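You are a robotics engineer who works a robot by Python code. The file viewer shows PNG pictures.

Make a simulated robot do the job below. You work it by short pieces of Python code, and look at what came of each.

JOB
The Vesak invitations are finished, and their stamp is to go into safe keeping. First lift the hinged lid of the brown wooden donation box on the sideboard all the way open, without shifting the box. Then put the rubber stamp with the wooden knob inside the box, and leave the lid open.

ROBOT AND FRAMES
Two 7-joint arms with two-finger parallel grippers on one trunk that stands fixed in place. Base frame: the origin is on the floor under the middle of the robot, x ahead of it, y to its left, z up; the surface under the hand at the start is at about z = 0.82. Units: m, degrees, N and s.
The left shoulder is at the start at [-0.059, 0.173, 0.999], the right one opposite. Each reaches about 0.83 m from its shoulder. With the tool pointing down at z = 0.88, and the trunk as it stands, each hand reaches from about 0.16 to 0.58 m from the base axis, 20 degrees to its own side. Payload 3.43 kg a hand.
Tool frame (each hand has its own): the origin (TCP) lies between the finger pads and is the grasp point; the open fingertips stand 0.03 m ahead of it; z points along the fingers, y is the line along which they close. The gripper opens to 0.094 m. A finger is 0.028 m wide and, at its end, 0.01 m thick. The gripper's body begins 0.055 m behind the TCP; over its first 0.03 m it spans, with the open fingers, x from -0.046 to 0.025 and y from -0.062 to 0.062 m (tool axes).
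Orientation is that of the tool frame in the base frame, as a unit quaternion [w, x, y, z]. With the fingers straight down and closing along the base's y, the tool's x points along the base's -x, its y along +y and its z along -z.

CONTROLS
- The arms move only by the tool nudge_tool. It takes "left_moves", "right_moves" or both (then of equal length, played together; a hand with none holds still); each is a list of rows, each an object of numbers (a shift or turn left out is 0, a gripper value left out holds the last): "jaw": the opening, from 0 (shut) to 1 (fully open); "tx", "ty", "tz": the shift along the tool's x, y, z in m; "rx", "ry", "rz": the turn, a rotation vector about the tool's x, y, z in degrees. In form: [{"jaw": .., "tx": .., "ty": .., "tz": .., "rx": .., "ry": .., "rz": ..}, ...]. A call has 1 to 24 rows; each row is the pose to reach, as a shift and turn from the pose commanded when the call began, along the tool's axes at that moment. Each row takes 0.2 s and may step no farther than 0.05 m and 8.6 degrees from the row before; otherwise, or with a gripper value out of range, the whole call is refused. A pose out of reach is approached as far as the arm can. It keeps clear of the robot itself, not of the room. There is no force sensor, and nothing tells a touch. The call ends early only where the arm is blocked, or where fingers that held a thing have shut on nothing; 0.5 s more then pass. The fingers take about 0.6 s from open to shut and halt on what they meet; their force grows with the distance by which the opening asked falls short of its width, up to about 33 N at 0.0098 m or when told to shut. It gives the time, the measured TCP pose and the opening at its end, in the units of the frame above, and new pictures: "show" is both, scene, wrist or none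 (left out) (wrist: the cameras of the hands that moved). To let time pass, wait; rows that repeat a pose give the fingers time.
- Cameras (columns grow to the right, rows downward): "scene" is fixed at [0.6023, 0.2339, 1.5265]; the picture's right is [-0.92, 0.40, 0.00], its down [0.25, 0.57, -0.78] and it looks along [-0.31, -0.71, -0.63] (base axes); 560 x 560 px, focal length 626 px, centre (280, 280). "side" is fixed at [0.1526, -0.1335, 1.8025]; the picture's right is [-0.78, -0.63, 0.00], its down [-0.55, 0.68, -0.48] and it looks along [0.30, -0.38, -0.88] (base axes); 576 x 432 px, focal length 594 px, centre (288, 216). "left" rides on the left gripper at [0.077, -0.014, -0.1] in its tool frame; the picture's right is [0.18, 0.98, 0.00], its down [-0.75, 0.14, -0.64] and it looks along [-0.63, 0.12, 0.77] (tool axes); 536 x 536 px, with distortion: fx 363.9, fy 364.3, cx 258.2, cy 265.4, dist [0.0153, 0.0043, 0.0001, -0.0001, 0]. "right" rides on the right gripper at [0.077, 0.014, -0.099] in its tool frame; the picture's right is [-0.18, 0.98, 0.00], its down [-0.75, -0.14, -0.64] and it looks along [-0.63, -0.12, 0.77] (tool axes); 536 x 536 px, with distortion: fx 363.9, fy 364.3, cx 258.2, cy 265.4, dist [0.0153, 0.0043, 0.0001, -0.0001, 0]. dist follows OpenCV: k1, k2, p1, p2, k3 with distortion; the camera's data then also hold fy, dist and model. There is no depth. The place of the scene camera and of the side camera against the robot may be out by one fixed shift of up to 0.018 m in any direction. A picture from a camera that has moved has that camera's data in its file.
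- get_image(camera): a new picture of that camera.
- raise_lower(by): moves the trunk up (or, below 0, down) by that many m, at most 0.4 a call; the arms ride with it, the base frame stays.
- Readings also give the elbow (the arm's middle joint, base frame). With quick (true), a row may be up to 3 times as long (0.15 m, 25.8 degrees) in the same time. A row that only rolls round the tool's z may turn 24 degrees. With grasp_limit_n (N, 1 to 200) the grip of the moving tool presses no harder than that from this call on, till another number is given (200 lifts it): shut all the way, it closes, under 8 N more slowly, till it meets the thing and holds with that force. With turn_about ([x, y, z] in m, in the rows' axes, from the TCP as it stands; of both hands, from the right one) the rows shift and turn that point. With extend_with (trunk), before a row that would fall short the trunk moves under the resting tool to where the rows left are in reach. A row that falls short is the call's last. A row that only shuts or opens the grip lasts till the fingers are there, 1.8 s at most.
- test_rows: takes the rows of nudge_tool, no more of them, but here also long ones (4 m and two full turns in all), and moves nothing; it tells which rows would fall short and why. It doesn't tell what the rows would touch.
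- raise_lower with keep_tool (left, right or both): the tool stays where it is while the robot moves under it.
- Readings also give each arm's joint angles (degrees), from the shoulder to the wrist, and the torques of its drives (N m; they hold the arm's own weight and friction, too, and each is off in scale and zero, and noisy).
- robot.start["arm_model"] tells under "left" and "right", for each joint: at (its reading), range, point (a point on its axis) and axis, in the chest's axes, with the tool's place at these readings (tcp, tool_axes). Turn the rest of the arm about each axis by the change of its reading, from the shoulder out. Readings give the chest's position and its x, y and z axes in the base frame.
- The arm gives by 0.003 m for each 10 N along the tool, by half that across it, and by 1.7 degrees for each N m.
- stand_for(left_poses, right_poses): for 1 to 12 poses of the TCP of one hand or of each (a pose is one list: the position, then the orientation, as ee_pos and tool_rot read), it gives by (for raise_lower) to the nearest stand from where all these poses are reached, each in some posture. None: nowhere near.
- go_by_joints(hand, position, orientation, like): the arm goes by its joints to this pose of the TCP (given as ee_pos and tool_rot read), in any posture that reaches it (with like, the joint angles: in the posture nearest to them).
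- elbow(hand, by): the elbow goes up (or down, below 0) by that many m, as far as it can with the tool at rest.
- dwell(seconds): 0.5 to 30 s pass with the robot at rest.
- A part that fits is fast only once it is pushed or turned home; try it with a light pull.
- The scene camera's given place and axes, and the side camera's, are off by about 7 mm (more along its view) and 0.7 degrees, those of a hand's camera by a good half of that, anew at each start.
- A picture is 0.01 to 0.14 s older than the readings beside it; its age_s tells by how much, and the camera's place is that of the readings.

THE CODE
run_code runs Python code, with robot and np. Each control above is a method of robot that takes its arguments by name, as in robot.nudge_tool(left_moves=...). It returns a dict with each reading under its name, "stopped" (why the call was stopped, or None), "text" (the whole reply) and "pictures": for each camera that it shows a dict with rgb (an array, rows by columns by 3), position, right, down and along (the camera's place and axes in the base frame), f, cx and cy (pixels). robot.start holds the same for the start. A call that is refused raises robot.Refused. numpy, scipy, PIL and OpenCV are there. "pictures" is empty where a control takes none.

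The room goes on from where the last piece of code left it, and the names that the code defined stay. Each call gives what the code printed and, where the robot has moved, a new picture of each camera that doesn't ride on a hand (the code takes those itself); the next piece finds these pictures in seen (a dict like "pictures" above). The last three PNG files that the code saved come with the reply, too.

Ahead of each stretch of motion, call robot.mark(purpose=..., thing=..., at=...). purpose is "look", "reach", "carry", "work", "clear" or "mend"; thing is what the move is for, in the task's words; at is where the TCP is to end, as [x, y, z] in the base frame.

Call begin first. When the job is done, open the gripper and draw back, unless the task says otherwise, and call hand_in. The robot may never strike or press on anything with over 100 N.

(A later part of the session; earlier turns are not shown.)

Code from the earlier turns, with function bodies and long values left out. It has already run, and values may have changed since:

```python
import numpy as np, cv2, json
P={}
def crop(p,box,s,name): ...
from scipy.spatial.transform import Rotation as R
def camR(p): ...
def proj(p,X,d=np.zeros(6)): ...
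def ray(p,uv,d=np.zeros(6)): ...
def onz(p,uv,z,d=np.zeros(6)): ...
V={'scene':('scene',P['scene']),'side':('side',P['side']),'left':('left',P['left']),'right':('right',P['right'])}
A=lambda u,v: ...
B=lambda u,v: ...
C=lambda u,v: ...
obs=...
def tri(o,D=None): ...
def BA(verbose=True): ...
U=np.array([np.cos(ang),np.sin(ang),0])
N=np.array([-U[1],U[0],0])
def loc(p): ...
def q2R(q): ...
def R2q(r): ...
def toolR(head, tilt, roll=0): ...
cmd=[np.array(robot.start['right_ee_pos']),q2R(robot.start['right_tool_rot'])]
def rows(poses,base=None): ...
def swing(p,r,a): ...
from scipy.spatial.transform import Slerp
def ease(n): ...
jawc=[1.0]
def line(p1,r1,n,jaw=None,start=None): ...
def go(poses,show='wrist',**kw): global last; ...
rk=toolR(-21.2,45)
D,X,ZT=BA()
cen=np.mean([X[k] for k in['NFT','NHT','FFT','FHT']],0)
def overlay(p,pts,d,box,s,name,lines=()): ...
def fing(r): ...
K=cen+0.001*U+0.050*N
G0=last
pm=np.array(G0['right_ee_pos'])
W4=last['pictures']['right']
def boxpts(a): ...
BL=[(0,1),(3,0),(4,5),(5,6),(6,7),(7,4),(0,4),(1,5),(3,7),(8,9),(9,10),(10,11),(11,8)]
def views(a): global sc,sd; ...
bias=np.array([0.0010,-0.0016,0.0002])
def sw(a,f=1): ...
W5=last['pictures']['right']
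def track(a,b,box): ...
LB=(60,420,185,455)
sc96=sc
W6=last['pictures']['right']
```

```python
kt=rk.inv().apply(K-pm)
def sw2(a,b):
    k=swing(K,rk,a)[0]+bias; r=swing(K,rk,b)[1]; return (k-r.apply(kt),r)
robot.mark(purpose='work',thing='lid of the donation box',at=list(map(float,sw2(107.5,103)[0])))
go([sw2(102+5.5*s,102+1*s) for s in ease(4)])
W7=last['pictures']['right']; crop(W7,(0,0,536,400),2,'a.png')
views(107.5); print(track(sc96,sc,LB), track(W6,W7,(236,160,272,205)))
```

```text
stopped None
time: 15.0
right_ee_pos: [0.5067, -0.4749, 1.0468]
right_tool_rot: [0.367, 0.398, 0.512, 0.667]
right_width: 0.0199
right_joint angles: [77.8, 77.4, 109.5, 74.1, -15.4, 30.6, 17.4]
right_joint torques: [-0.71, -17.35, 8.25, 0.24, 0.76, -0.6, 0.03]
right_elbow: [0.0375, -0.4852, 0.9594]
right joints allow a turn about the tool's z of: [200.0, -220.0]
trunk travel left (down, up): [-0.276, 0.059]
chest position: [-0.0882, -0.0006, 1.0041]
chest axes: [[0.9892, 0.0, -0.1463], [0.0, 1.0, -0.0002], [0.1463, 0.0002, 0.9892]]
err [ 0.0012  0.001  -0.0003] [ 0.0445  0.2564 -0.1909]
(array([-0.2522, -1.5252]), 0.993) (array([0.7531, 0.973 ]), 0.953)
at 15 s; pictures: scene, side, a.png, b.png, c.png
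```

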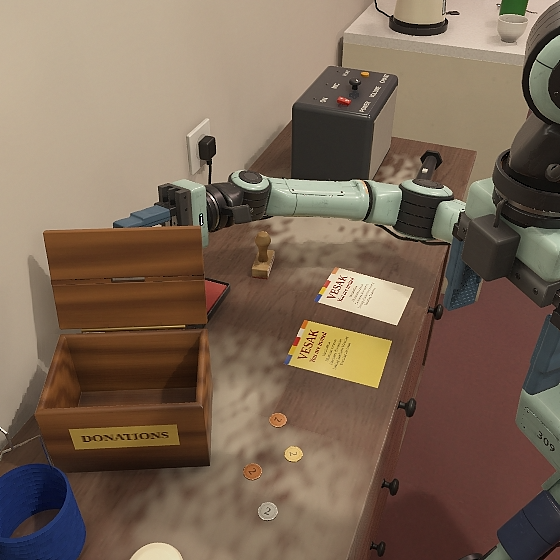

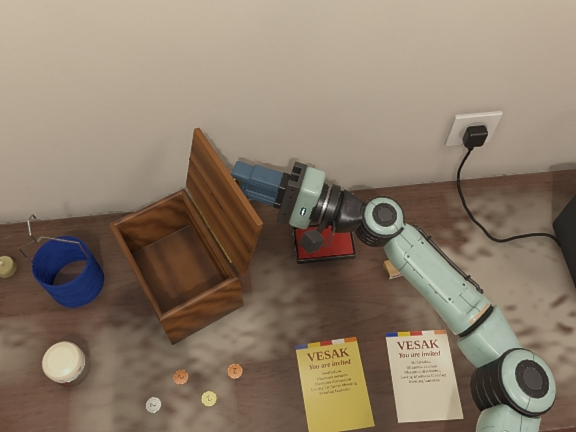

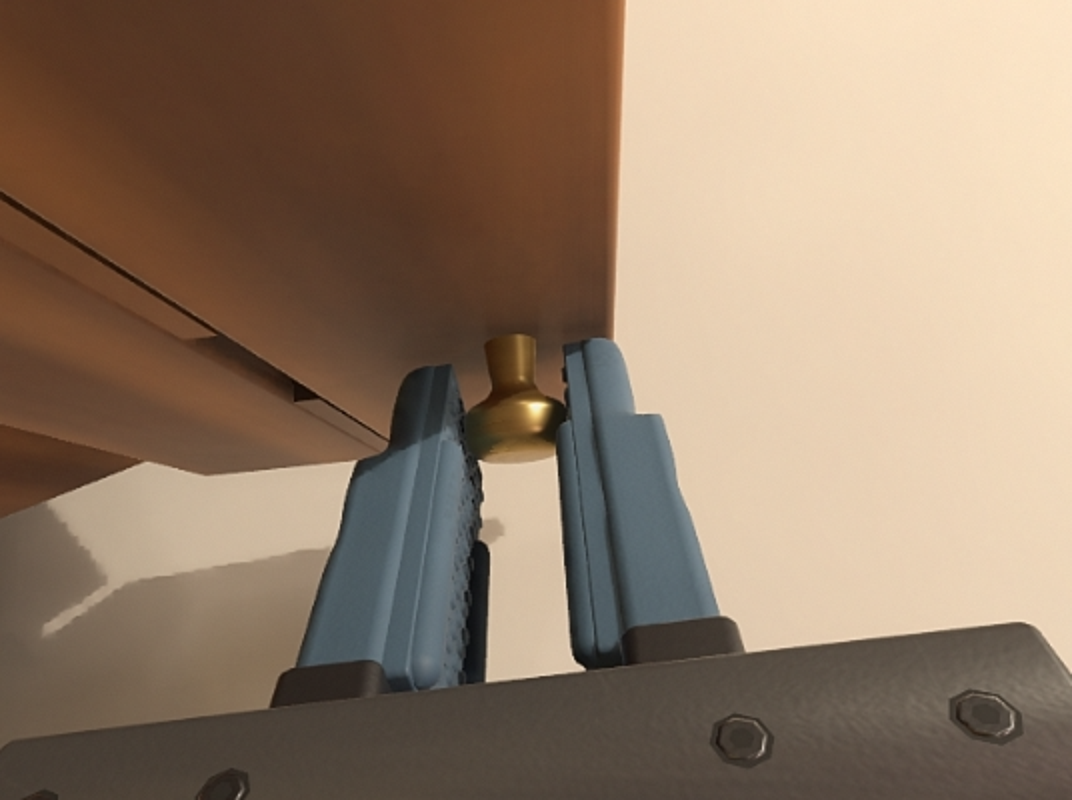

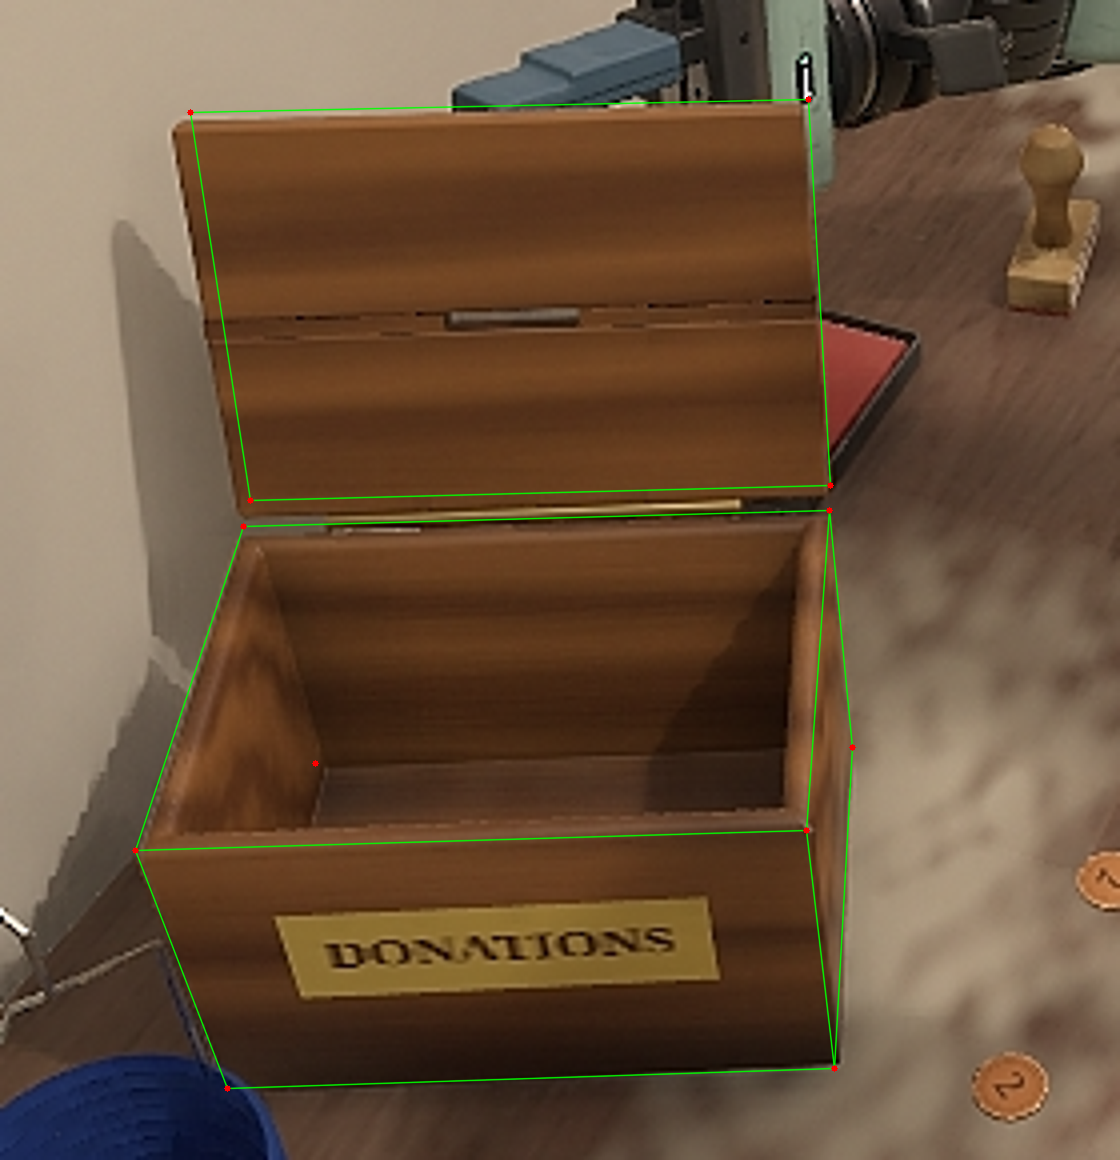

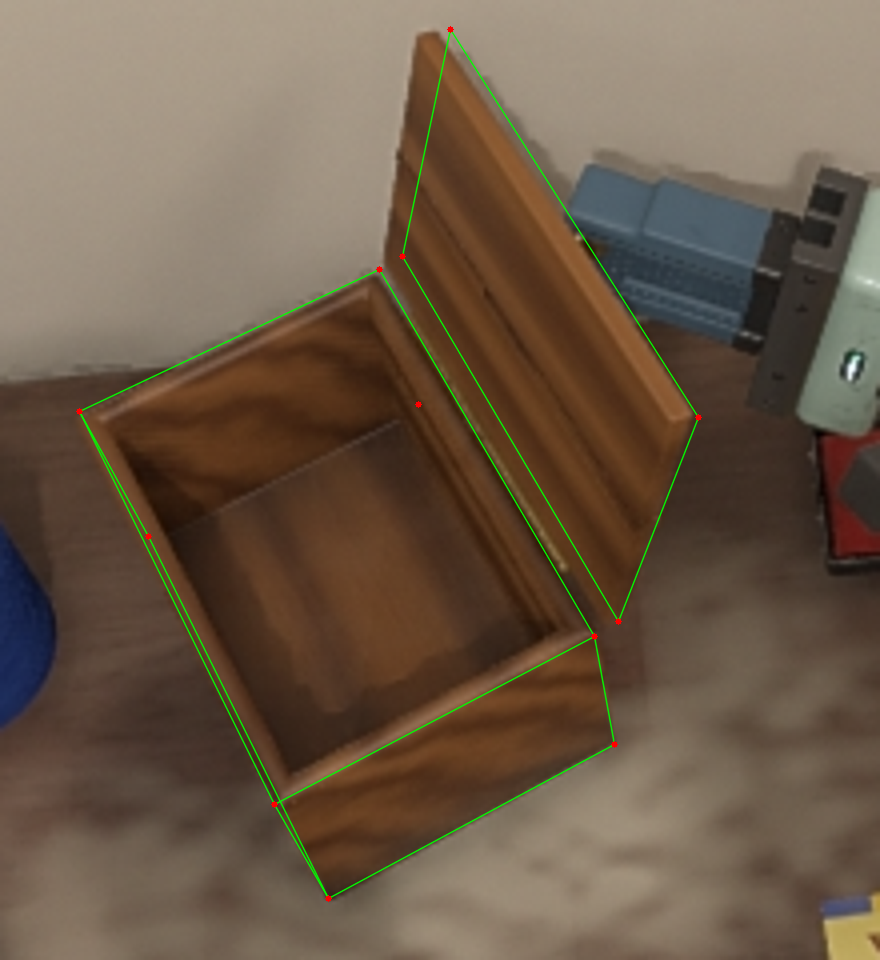

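```python
S=X['sball'].copy(); print(S,loc(S))
def L(u,n,z): p=cen+u*U+n*N; p[2]=z; return p
back=(cmd[0]-cmd[1].apply([0,0,.05])+[0,0,.02],cmd[1])
for tilt in [70,73,76]:
    rs=toolR(-34,tilt); rb=toolR(-21.2,tilt); off=np.array([0,0,.012])
    ps=[back,(S-rs.apply([0,0,.10]),rs),(S-rs.apply(off),rs),(S+[0,0,.12],rs),(L(-.19,0,1.04),rb),(L(-.025,.005,1.04),rb),(L(-.015,.005,.905),rb)]
    print(tilt,robot.test_rows(right_moves=rows(ps))['text'])
print((cmd[1].inv()*rs).as_rotvec(degrees=True))
```

```text
[ 0.2732 -0.6025  0.8861] [-0.18   -0.3508  0.8861]
70 every row is in reach
73 every row is in reach
76 every row is in reach
[ 93.7015  10.7079 -42.5077]
at 15 s; pictures: scene, side
```

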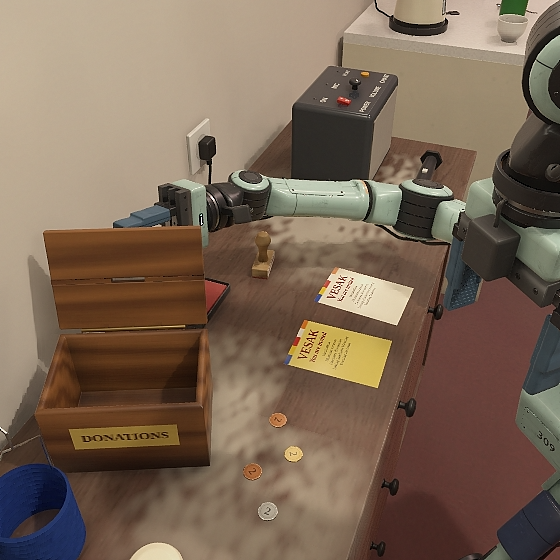

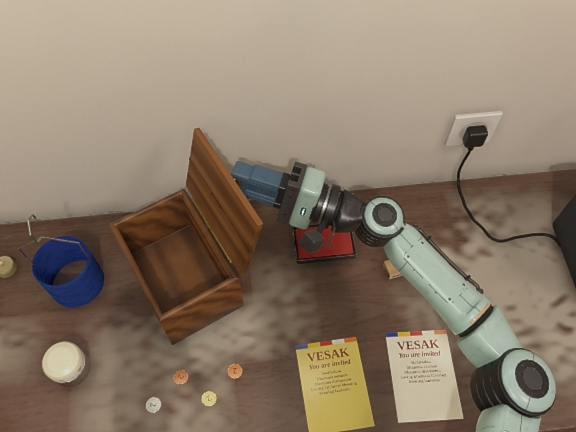

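```python
p0,r0=cmd[0].copy(),cmd[1]
rs=toolR(-34,75); rb=toolR(-21.2,75)
r1=Slerp([0,1],R.concatenate([r0,rs]))(0.08)
p1=p0-r0.apply([0,0,.05])-0.01*N+[0,0,.003]
robot.mark(purpose='clear',thing='lid of the donation box',at=list(map(float,p1)))
jawc[0]=0.5
go([(p0,r0,0.5)]+line(p1,r1,5,jaw=0.62))
views(105); print(track(sc96,sc,LB),track(P['scene'],sc,LB))
crop(last['pictures']['right'],(0,0,536,400),2,'a.png')
```

```text
stopped None
time: 16.9
right_ee_pos: [0.4566, -0.5032, 1.0417]
right_tool_rot: [0.357, 0.403, 0.567, 0.624]
right_width: 0.0588
right_joint angles: [86.3, 73.5, 109.4, 75.9, -17.9, 37.9, 20.9]
right_joint torques: [-0.6, -17.55, 7.5, 0.83, 0.85, -0.3, 0.11]
right_elbow: [-0.0062, -0.4953, 0.9828]
right joints allow a turn about the tool's z of: [200.0, -220.0]
trunk travel left (down, up): [-0.276, 0.059]
chest position: [-0.0891, -0.0001, 1.0024]
chest axes: [[0.9892, 0.0, -0.1467], [0.0, 1.0, 0.0001], [0.1467, -0.0001, 0.9892]]
err [ 0.0001  0.0014 -0.0004] [-0.0298  0.0011 -0.0028]
(array([-0.1261, -0.3317]), 0.996) (array([1.4935, 0.7172]), 0.985)
at 17 s; pictures: scene, side, b.png, c.png, a.png
```

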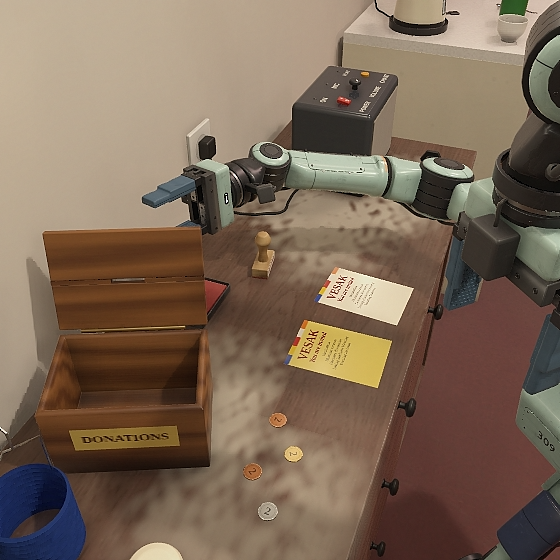

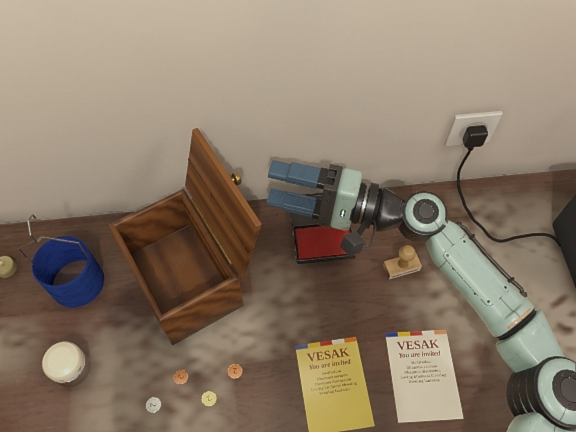

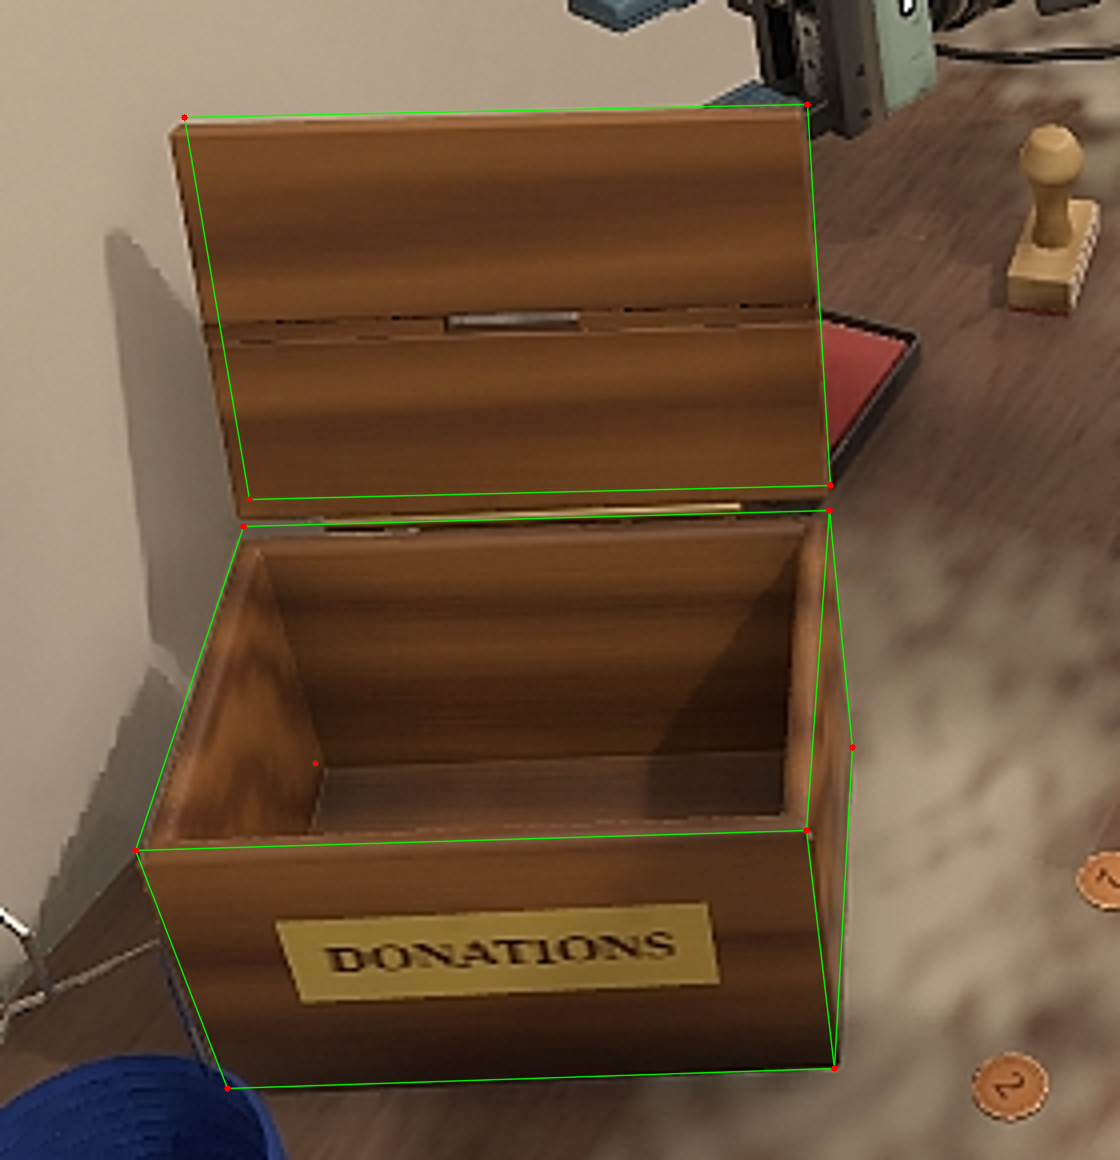

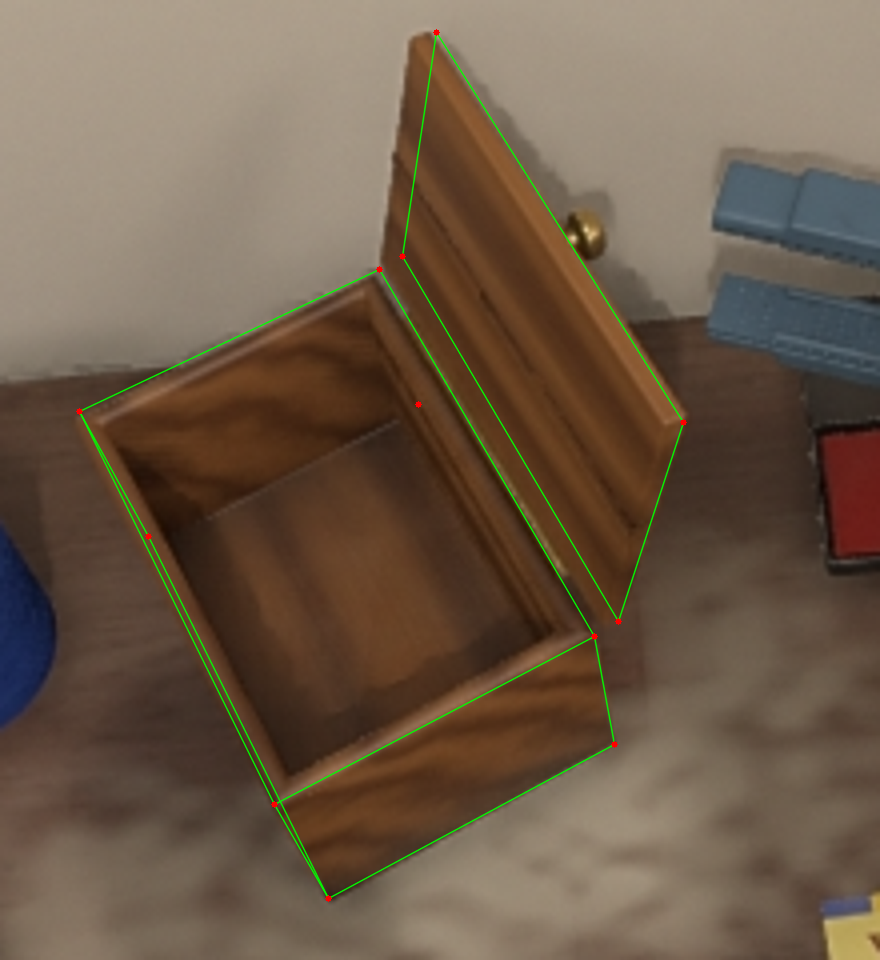

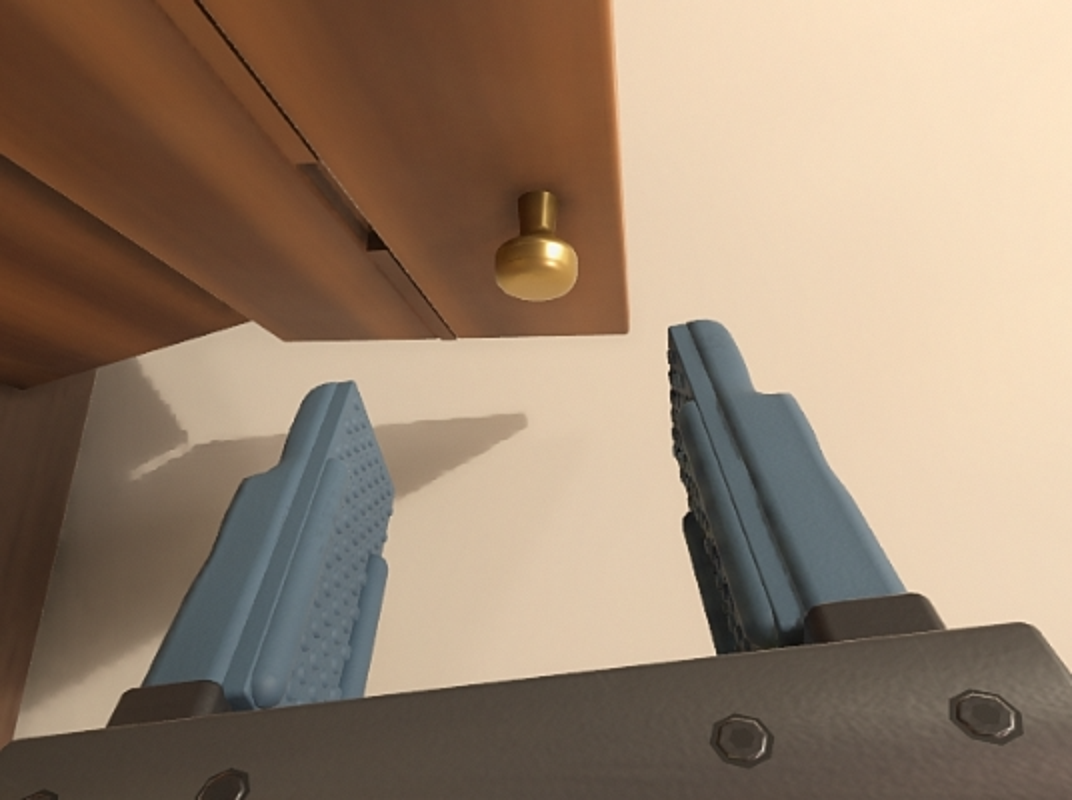

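```python
from math import comb
def bez(ctrl,s): 
    n=len(ctrl)-1; return sum(comb(n,i)*s**i*(1-s)**(n-i)*np.array(c) for i,c in enumerate(ctrl))
sc_open=sc; sd_open=sd
pre=S-rs.apply([0,0,.08]); sl=Slerp([0,1],R.concatenate([cmd[1],rs]))
ps=[(bez([cmd[0],pre+[0,0,.07],pre],s),sl(min(1,s)),0.62+0.08*s) for s in ease(18)]
t=robot.test_rows(right_moves=rows(ps))['text']; print(t)
if 'every row' in t:
    robot.mark(purpose='reach',thing='rubber stamp',at=list(map(float,S-rs.apply([0,0,.012]))))
    go(ps,grasp_limit_n=20); W8=last['pictures']['right']
    overlay(W8,[S,X['s1'],X['s2'],X['s3']],D['right'],(0,0,536,400),2,'a.png')
```

```text
every row is in reach
stopped None
time: 21.0
right_ee_pos: [0.2561, -0.5896, 0.9626]
right_tool_rot: [0.123, 0.29, 0.948, -0.038]
right_width: 0.0649
right_joint angles: [109.5, 33.7, 92.4, 86.6, -53.7, 65.2, 15.3]
right_joint torques: [-0.44, -12.58, 5.39, -3.88, -0.08, -0.27, 0.03]
right_elbow: [-0.0557, -0.4332, 1.1954]
right joints allow a turn about the tool's z of: [180.0, -190.0]
trunk travel left (down, up): [-0.276, 0.059]
chest position: [-0.0886, 0.0004, 1.0054]
chest axes: [[0.9893, 0.0, -0.1459], [0.0, 1.0, 0.0], [0.1459, 0.0, 0.9893]]
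err [ 0.0001  0.0013 -0.0008] [0.0453 0.2023 0.0125]
at 21 s; pictures: scene, side, a.png
```

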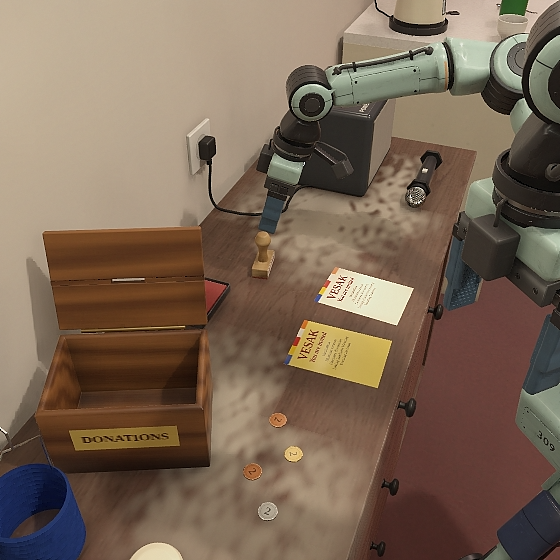

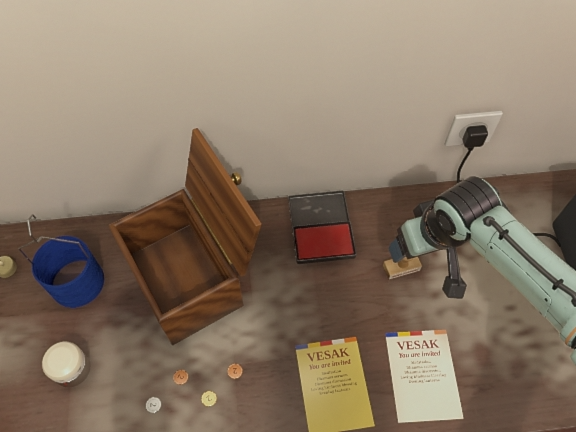

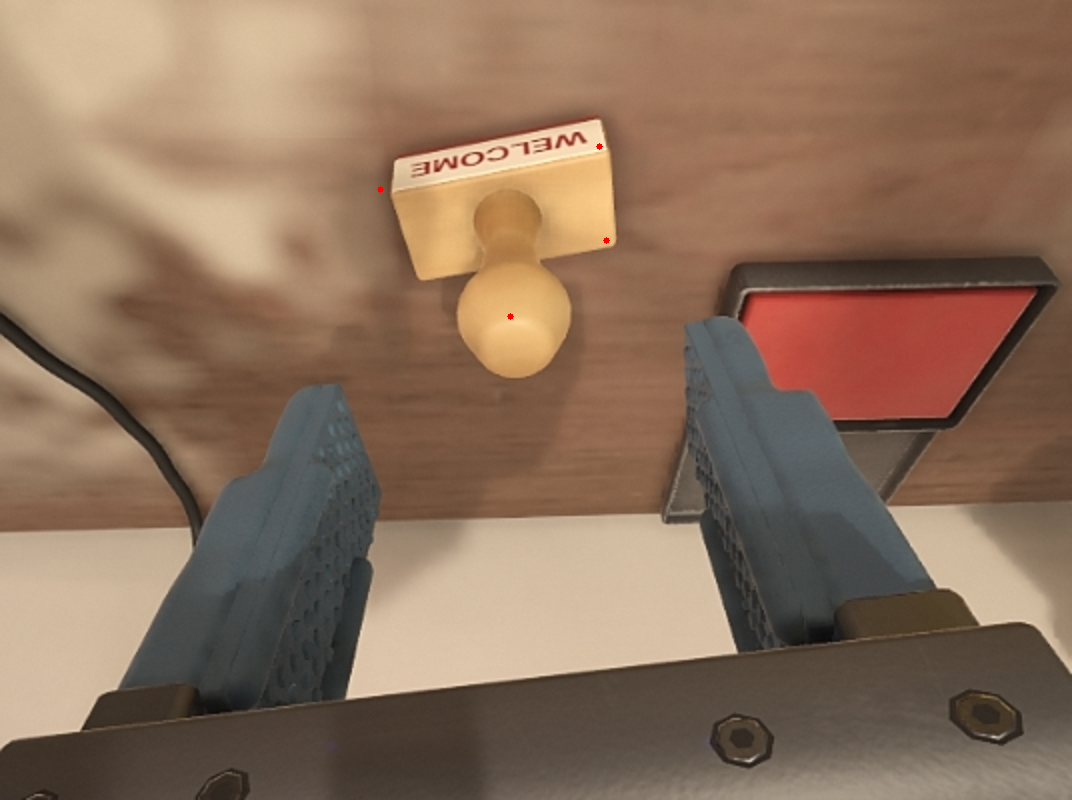

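```python
V['w8']=('right',W8)
obs['s1']['w8']=(617/2,245/2); obs['s2']['w8']=(609/2,150/2); obs['s3']['w8']=(391/2,193/2); obs['sball']['w8']=(514/2,315/2)
D2,X2,ZT2=BA(False); print(ZT2,D2['right'],X2['sball'],X2['s1'],X2['s2'],X2['s3'],X2['khead'],(X2['s1']+X2['s3'])/2)
S=X2['sball'].copy()
pS=S-rs.apply([0,0,.012])+np.array([0,-.0012,.0005])
robot.mark(purpose='reach',thing='rubber stamp',at=list(map(float,pS)))
go(line(pS,rs,7,jaw=0.55)+[(pS,rs,0.0)],grasp_limit_n=20); W9=last['pictures']['right']; GS=last
overlay(W9,[S,X2['s1'],X2['s2'],X2['s3']],D2['right'],(0,0,536,400),2,'a.png')
```

```text
0.820353180128718 [-0.0015  0.0016  0.0026 -0.0019  0.0021 -0.0043] [ 0.2739 -0.6036  0.8856] [ 0.3031 -0.5863  0.8428] [ 0.28   -0.5709  0.8409] [ 0.2456 -0.6213  0.8415] [ 0.5869 -0.2958  0.9666] [ 0.2744 -0.6038  0.8422]
stopped None
time: 23.9
right_ee_pos: [0.2707, -0.6028, 0.897]
right_tool_rot: [0.125, 0.292, 0.948, -0.037]
right_width: 0.028
right_joint angles: [101.2, 39.4, 83.0, 86.4, -60.2, 59.6, 18.2]
right_joint torques: [-0.12, -14.42, 6.11, -3.42, -0.11, -0.39, 0.11]
right_elbow: [-0.0433, -0.4573, 1.1568]
right joints allow a turn about the tool's z of: [180.0, -190.0]
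trunk travel left (down, up): [-0.276, 0.059]
chest position: [-0.0886, 0.0004, 1.0053]
chest axes: [[0.9893, 0.0, -0.146], [0.0, 1.0, 0.0], [0.146, 0.0, 0.9893]]
err [-0.0007  0.0002 -0.0007] [-0.1011  0.0269  0.2527]
at 24 s; pictures: scene, side, a.png
```

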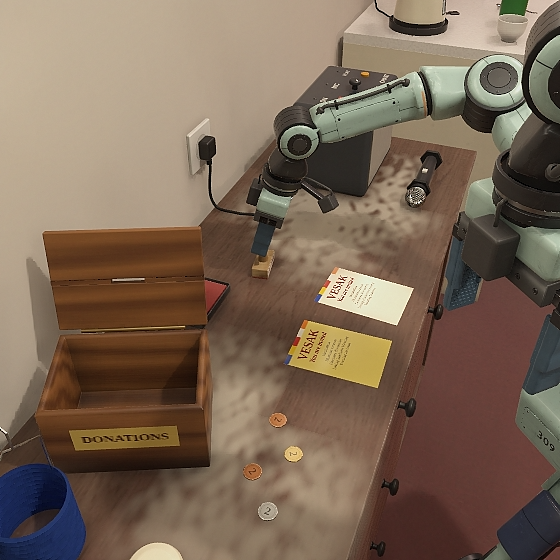

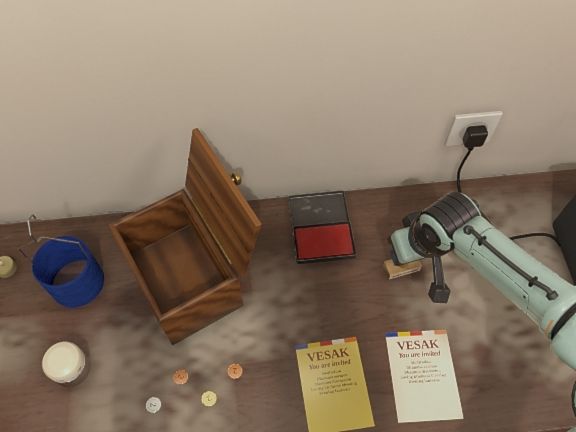

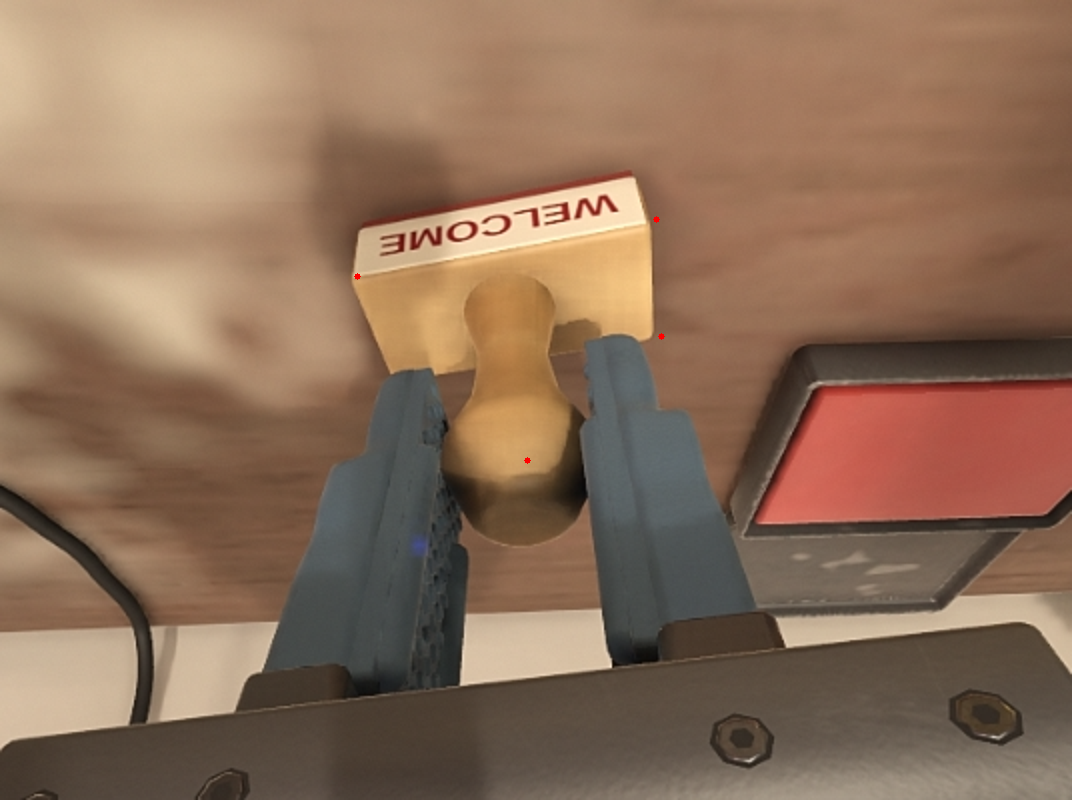

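```python
def onplane(p,uv,p0,nrm,d):
    t,v=ray(p,uv,d); return t+v*((p0-t)@nrm)/(v@nrm)
sC=lambda u,v:(u/4,200+v/4); dC=lambda u,v:(90+u/4,120+v/4)
ic=tri(dict(scene=sC(259,556),side=dC(366,294)),D); print('inner far-back rim corner',loc(ic))
ic2=tri(dict(scene=sC(784,816),side=dC(286,779)),D); print('inner near-front rim corner',loc(ic2))
print('floor',loc(onplane(sc_open,sC(323,769),ic,N,D['scene'])),loc(onplane(sd_open,dC(300,468),ic,U,D['side'])))
top=L(-.028,.005,1.04)
ctrl=[cmd[0],cmd[0]+[0,0,.13],L(-.21,-.25,1.055),L(-.25,.0,1.05),L(-.15,.01,1.06),top]
sl=Slerp([0,1],R.concatenate([rs,rb]))
ps=[(bez(ctrl,s),sl(min(1,s))) for s in ease(21)]
for p,r in ps: print(loc(p))
print(max(np.linalg.norm(a[0]-b[0]) for a,b in zip(ps,ps[1:])))
print(robot.test_rows(right_moves=rows(ps+[(L(-.02,.005,.97),rb),(L(-.018,.005,.904),rb)]))['text'])
```

```text
inner far-back rim corner [ 0.093  -0.0593  0.9356]
inner near-front rim corner [-0.0915  0.0611  0.9374]
floor [ 0.0926 -0.0593  0.8266] [ 0.093  -0.006   0.8243]
[-0.1815 -0.3519  0.902 ]
[-0.1817 -0.3513  0.9136]
[-0.1823 -0.3488  0.9307]
[-0.1839 -0.3425  0.9508]
[-0.1866 -0.3306  0.9717]
[-0.1905 -0.3113  0.9915]
[-0.1951 -0.284   1.0089]
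[-0.1997 -0.249   1.0231]
[-0.203  -0.2081  1.034 ]
[-0.2034 -0.1643  1.0417]
[-0.1996 -0.1211  1.0468]
[-0.1906 -0.0819  1.0499]
[-0.176  -0.0495  1.0514]
[-0.1564 -0.0252  1.0516]
[-0.133  -0.0091  1.0508]
[-0.1079  0.0001  1.0493]
[-0.0831  0.0043  1.0471]
[-0.0609  0.0056  1.0447]
[-0.0434  0.0055  1.0424]
[-0.032   0.0052  1.0406]
[-0.028  0.005  1.04 ]
0.044492683894394654
every row is in reach
at 24 s; pictures: scene, side
```

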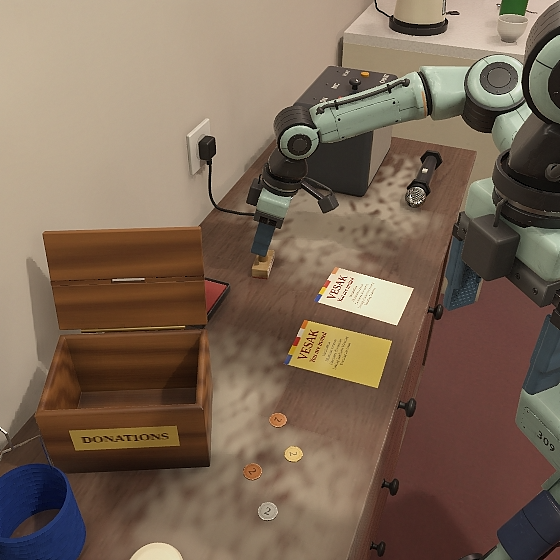

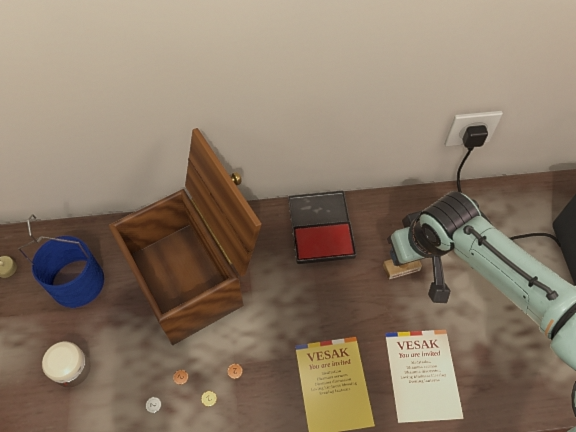

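```python
goal=L(-.018,.005,.9045)
robot.mark(purpose='carry',thing='rubber stamp',at=list(map(float,goal)))
go(ps); W10=last['pictures']['right']
overlay(W10,boxpts(105)[:8],D['right'],(0,0,536,400),2,'a.png')
views(105); print(track(W9,W10,(185,95,320,135)))
```

```text
stopped None
time: 28.9
right_ee_pos: [0.5427, -0.325, 1.0387]
right_tool_rot: [0.13, 0.183, 0.974, -0.023]
right_width: 0.028
right_joint angles: [16.8, 46.4, 55.4, 31.7, -67.8, 91.6, 22.6]
right_joint torques: [-5.1, -19.52, 3.4, -2.54, -0.01, -0.43, 0.1]
right_elbow: [0.2101, -0.2859, 1.1388]
right joints allow a turn about the tool's z of: [150.0, -190.0]
trunk travel left (down, up): [-0.276, 0.059]
chest position: [-0.0894, -0.0008, 1.0034]
chest axes: [[0.9892, 0.0, -0.1463], [0.0, 1.0, 0.0001], [0.1463, 0.0, 0.9892]]
err [-0.0009  0.0007 -0.0013] [-0.1378 -0.1749  0.1001]
(array([ 0.0284, -0.0152]), 0.981)
at 29 s; pictures: scene, side, a.png, b.png, c.png
```

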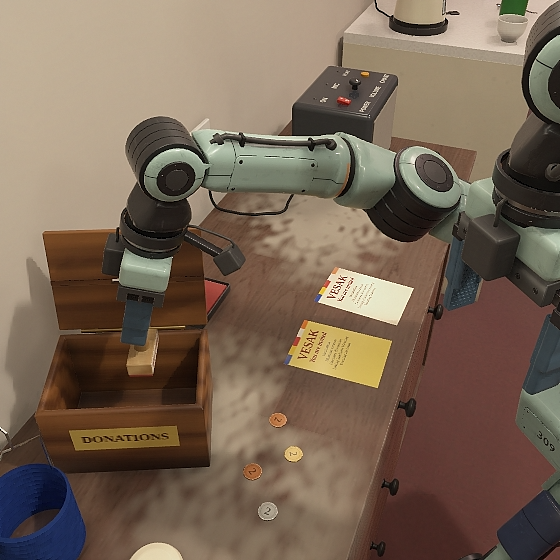

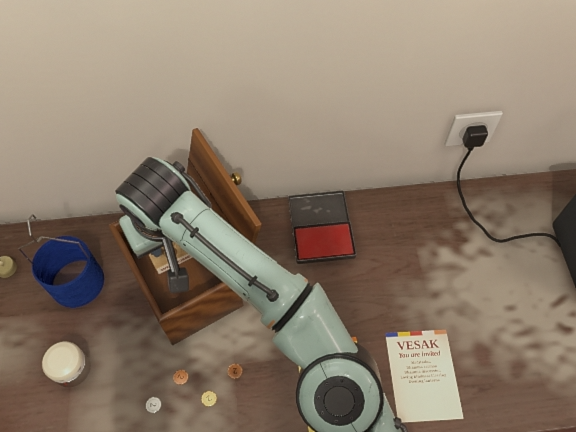

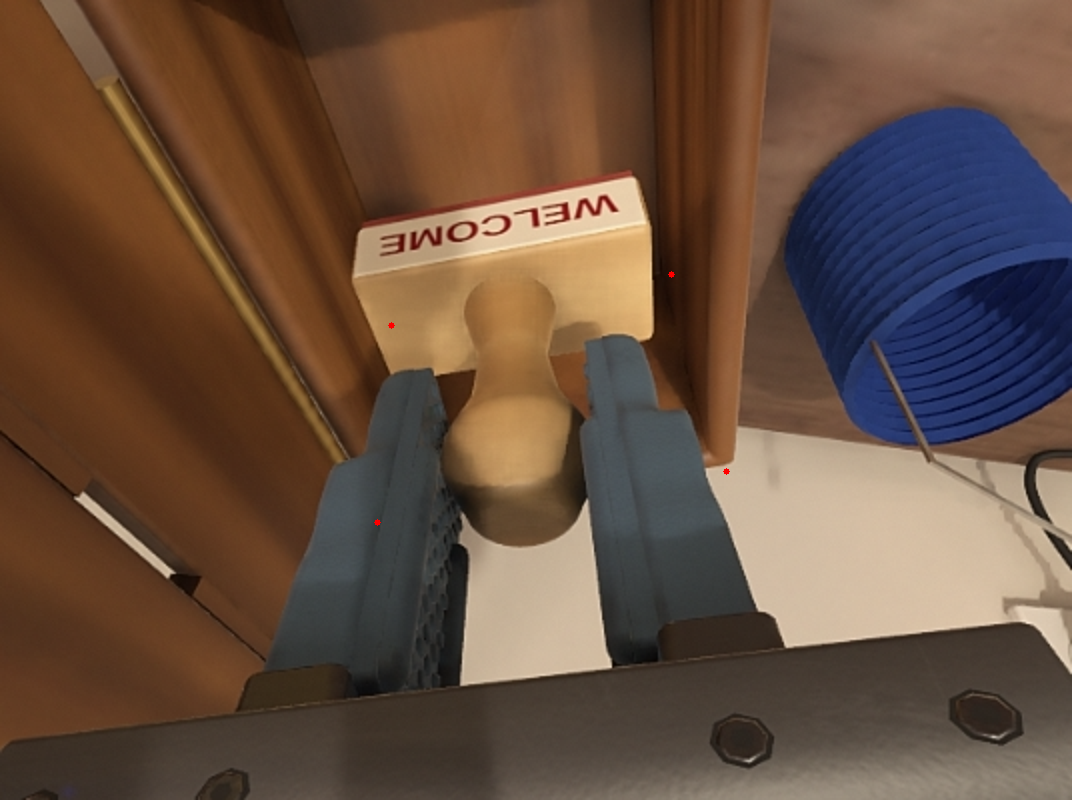

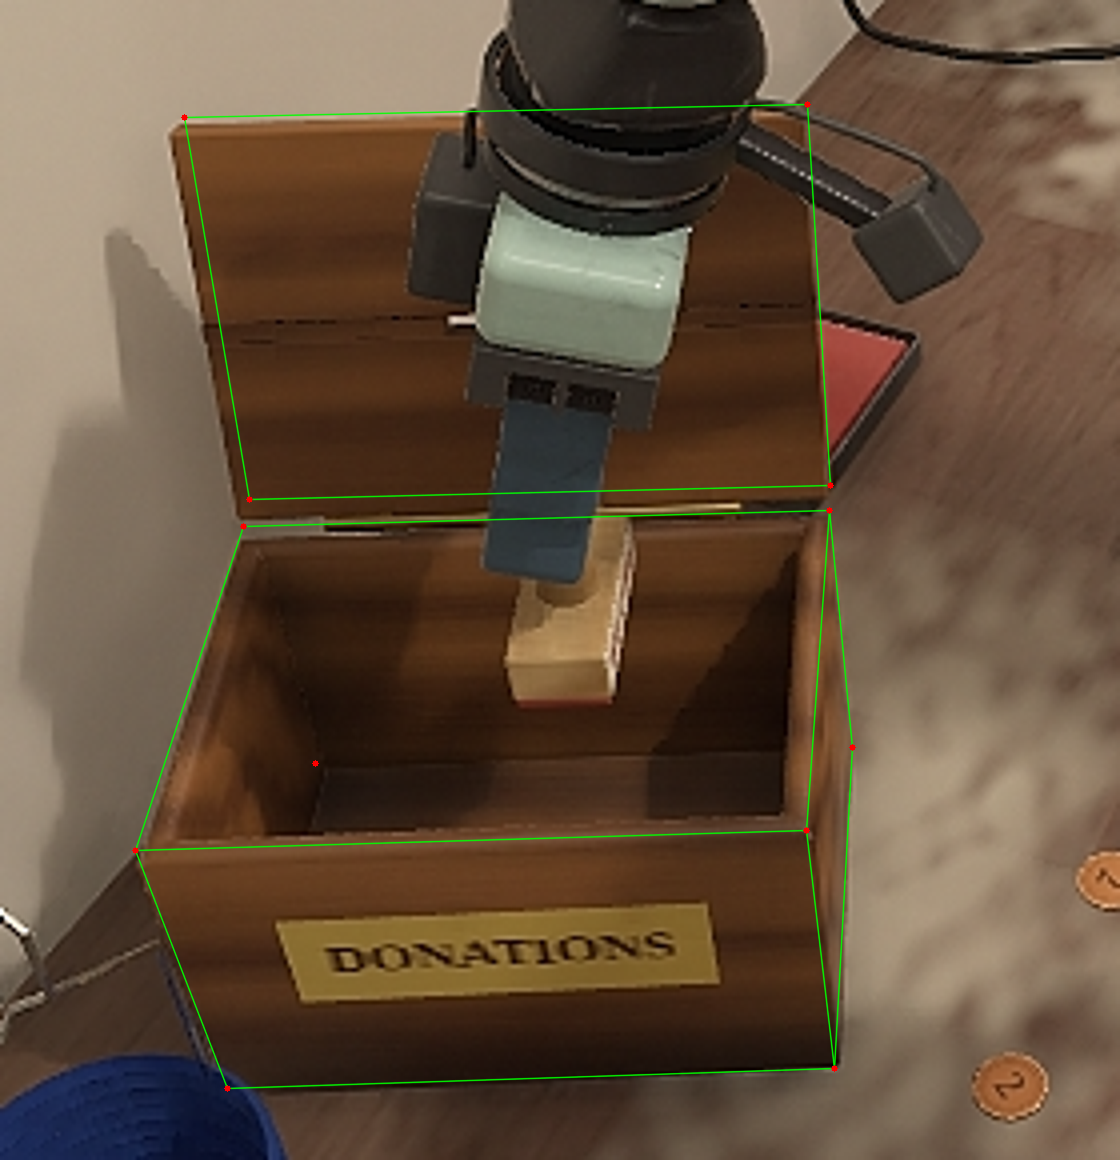

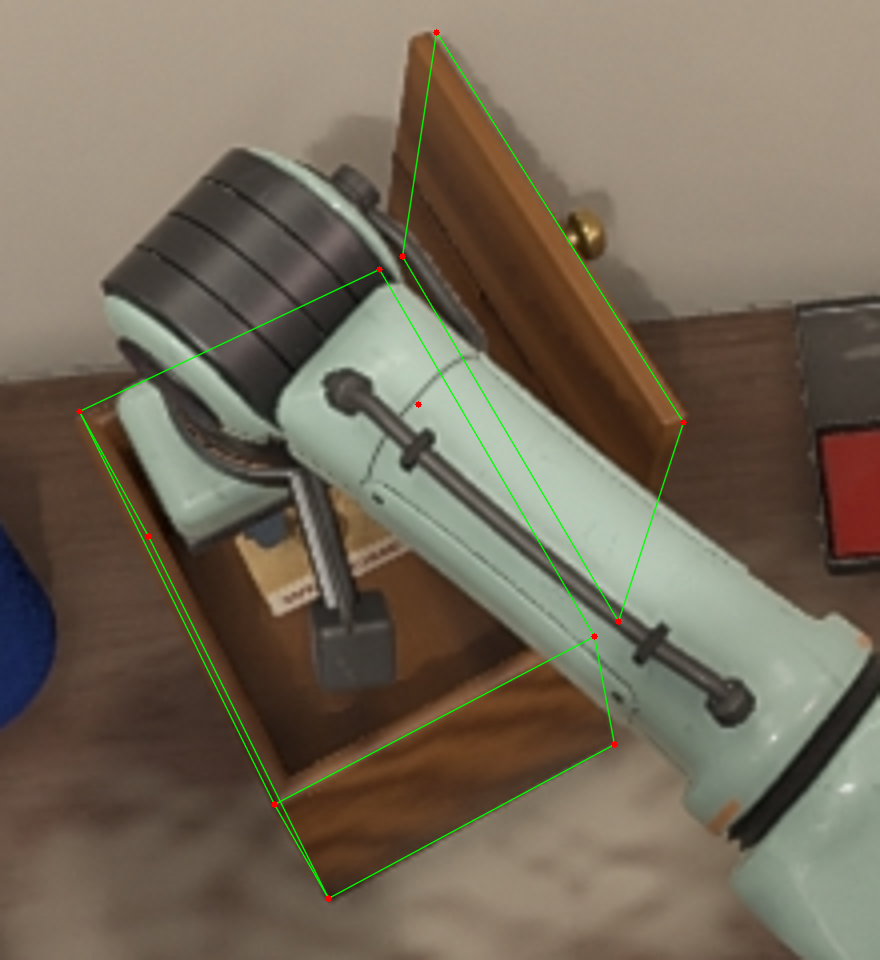

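```python
goal=L(-.018,.003,.9055)
go(line(goal,rb,11)); W11=last['pictures']['right']
crop(W11,(0,0,536,400),2,'a.png')
views(105); print(track(W9,W11,(185,95,320,135)),track(sc_open,sc,LB))
```

```text
stopped None
time: 31.3
right_ee_pos: [0.5528, -0.3301, 0.9064]
right_tool_rot: [0.131, 0.183, 0.974, -0.024]
right_width: 0.028
right_joint angles: [29.2, 51.1, 55.4, 52.9, -69.2, 74.1, 33.2]
right_joint torques: [-4.66, -17.75, 4.25, -2.11, 0.0, -0.19, 0.09]
right_elbow: [0.204, -0.3313, 1.1071]
right joints allow a turn about the tool's z of: [140.0, -200.0]
trunk travel left (down, up): [-0.276, 0.059]
chest position: [-0.0895, -0.0008, 1.0034]
chest axes: [[0.9893, 0.0, -0.1461], [0.0, 1.0, 0.0], [0.1461, 0.0, 0.9893]]
err [0.0006 0.0011 0.0009] [-0.047  -0.3075  0.0881]
(array([-0.5263,  1.7031]), 0.543) (array([ 0.0034, -0.0013]), 1.0)
at 31 s; pictures: scene, side, a.png, b.png, c.png
```

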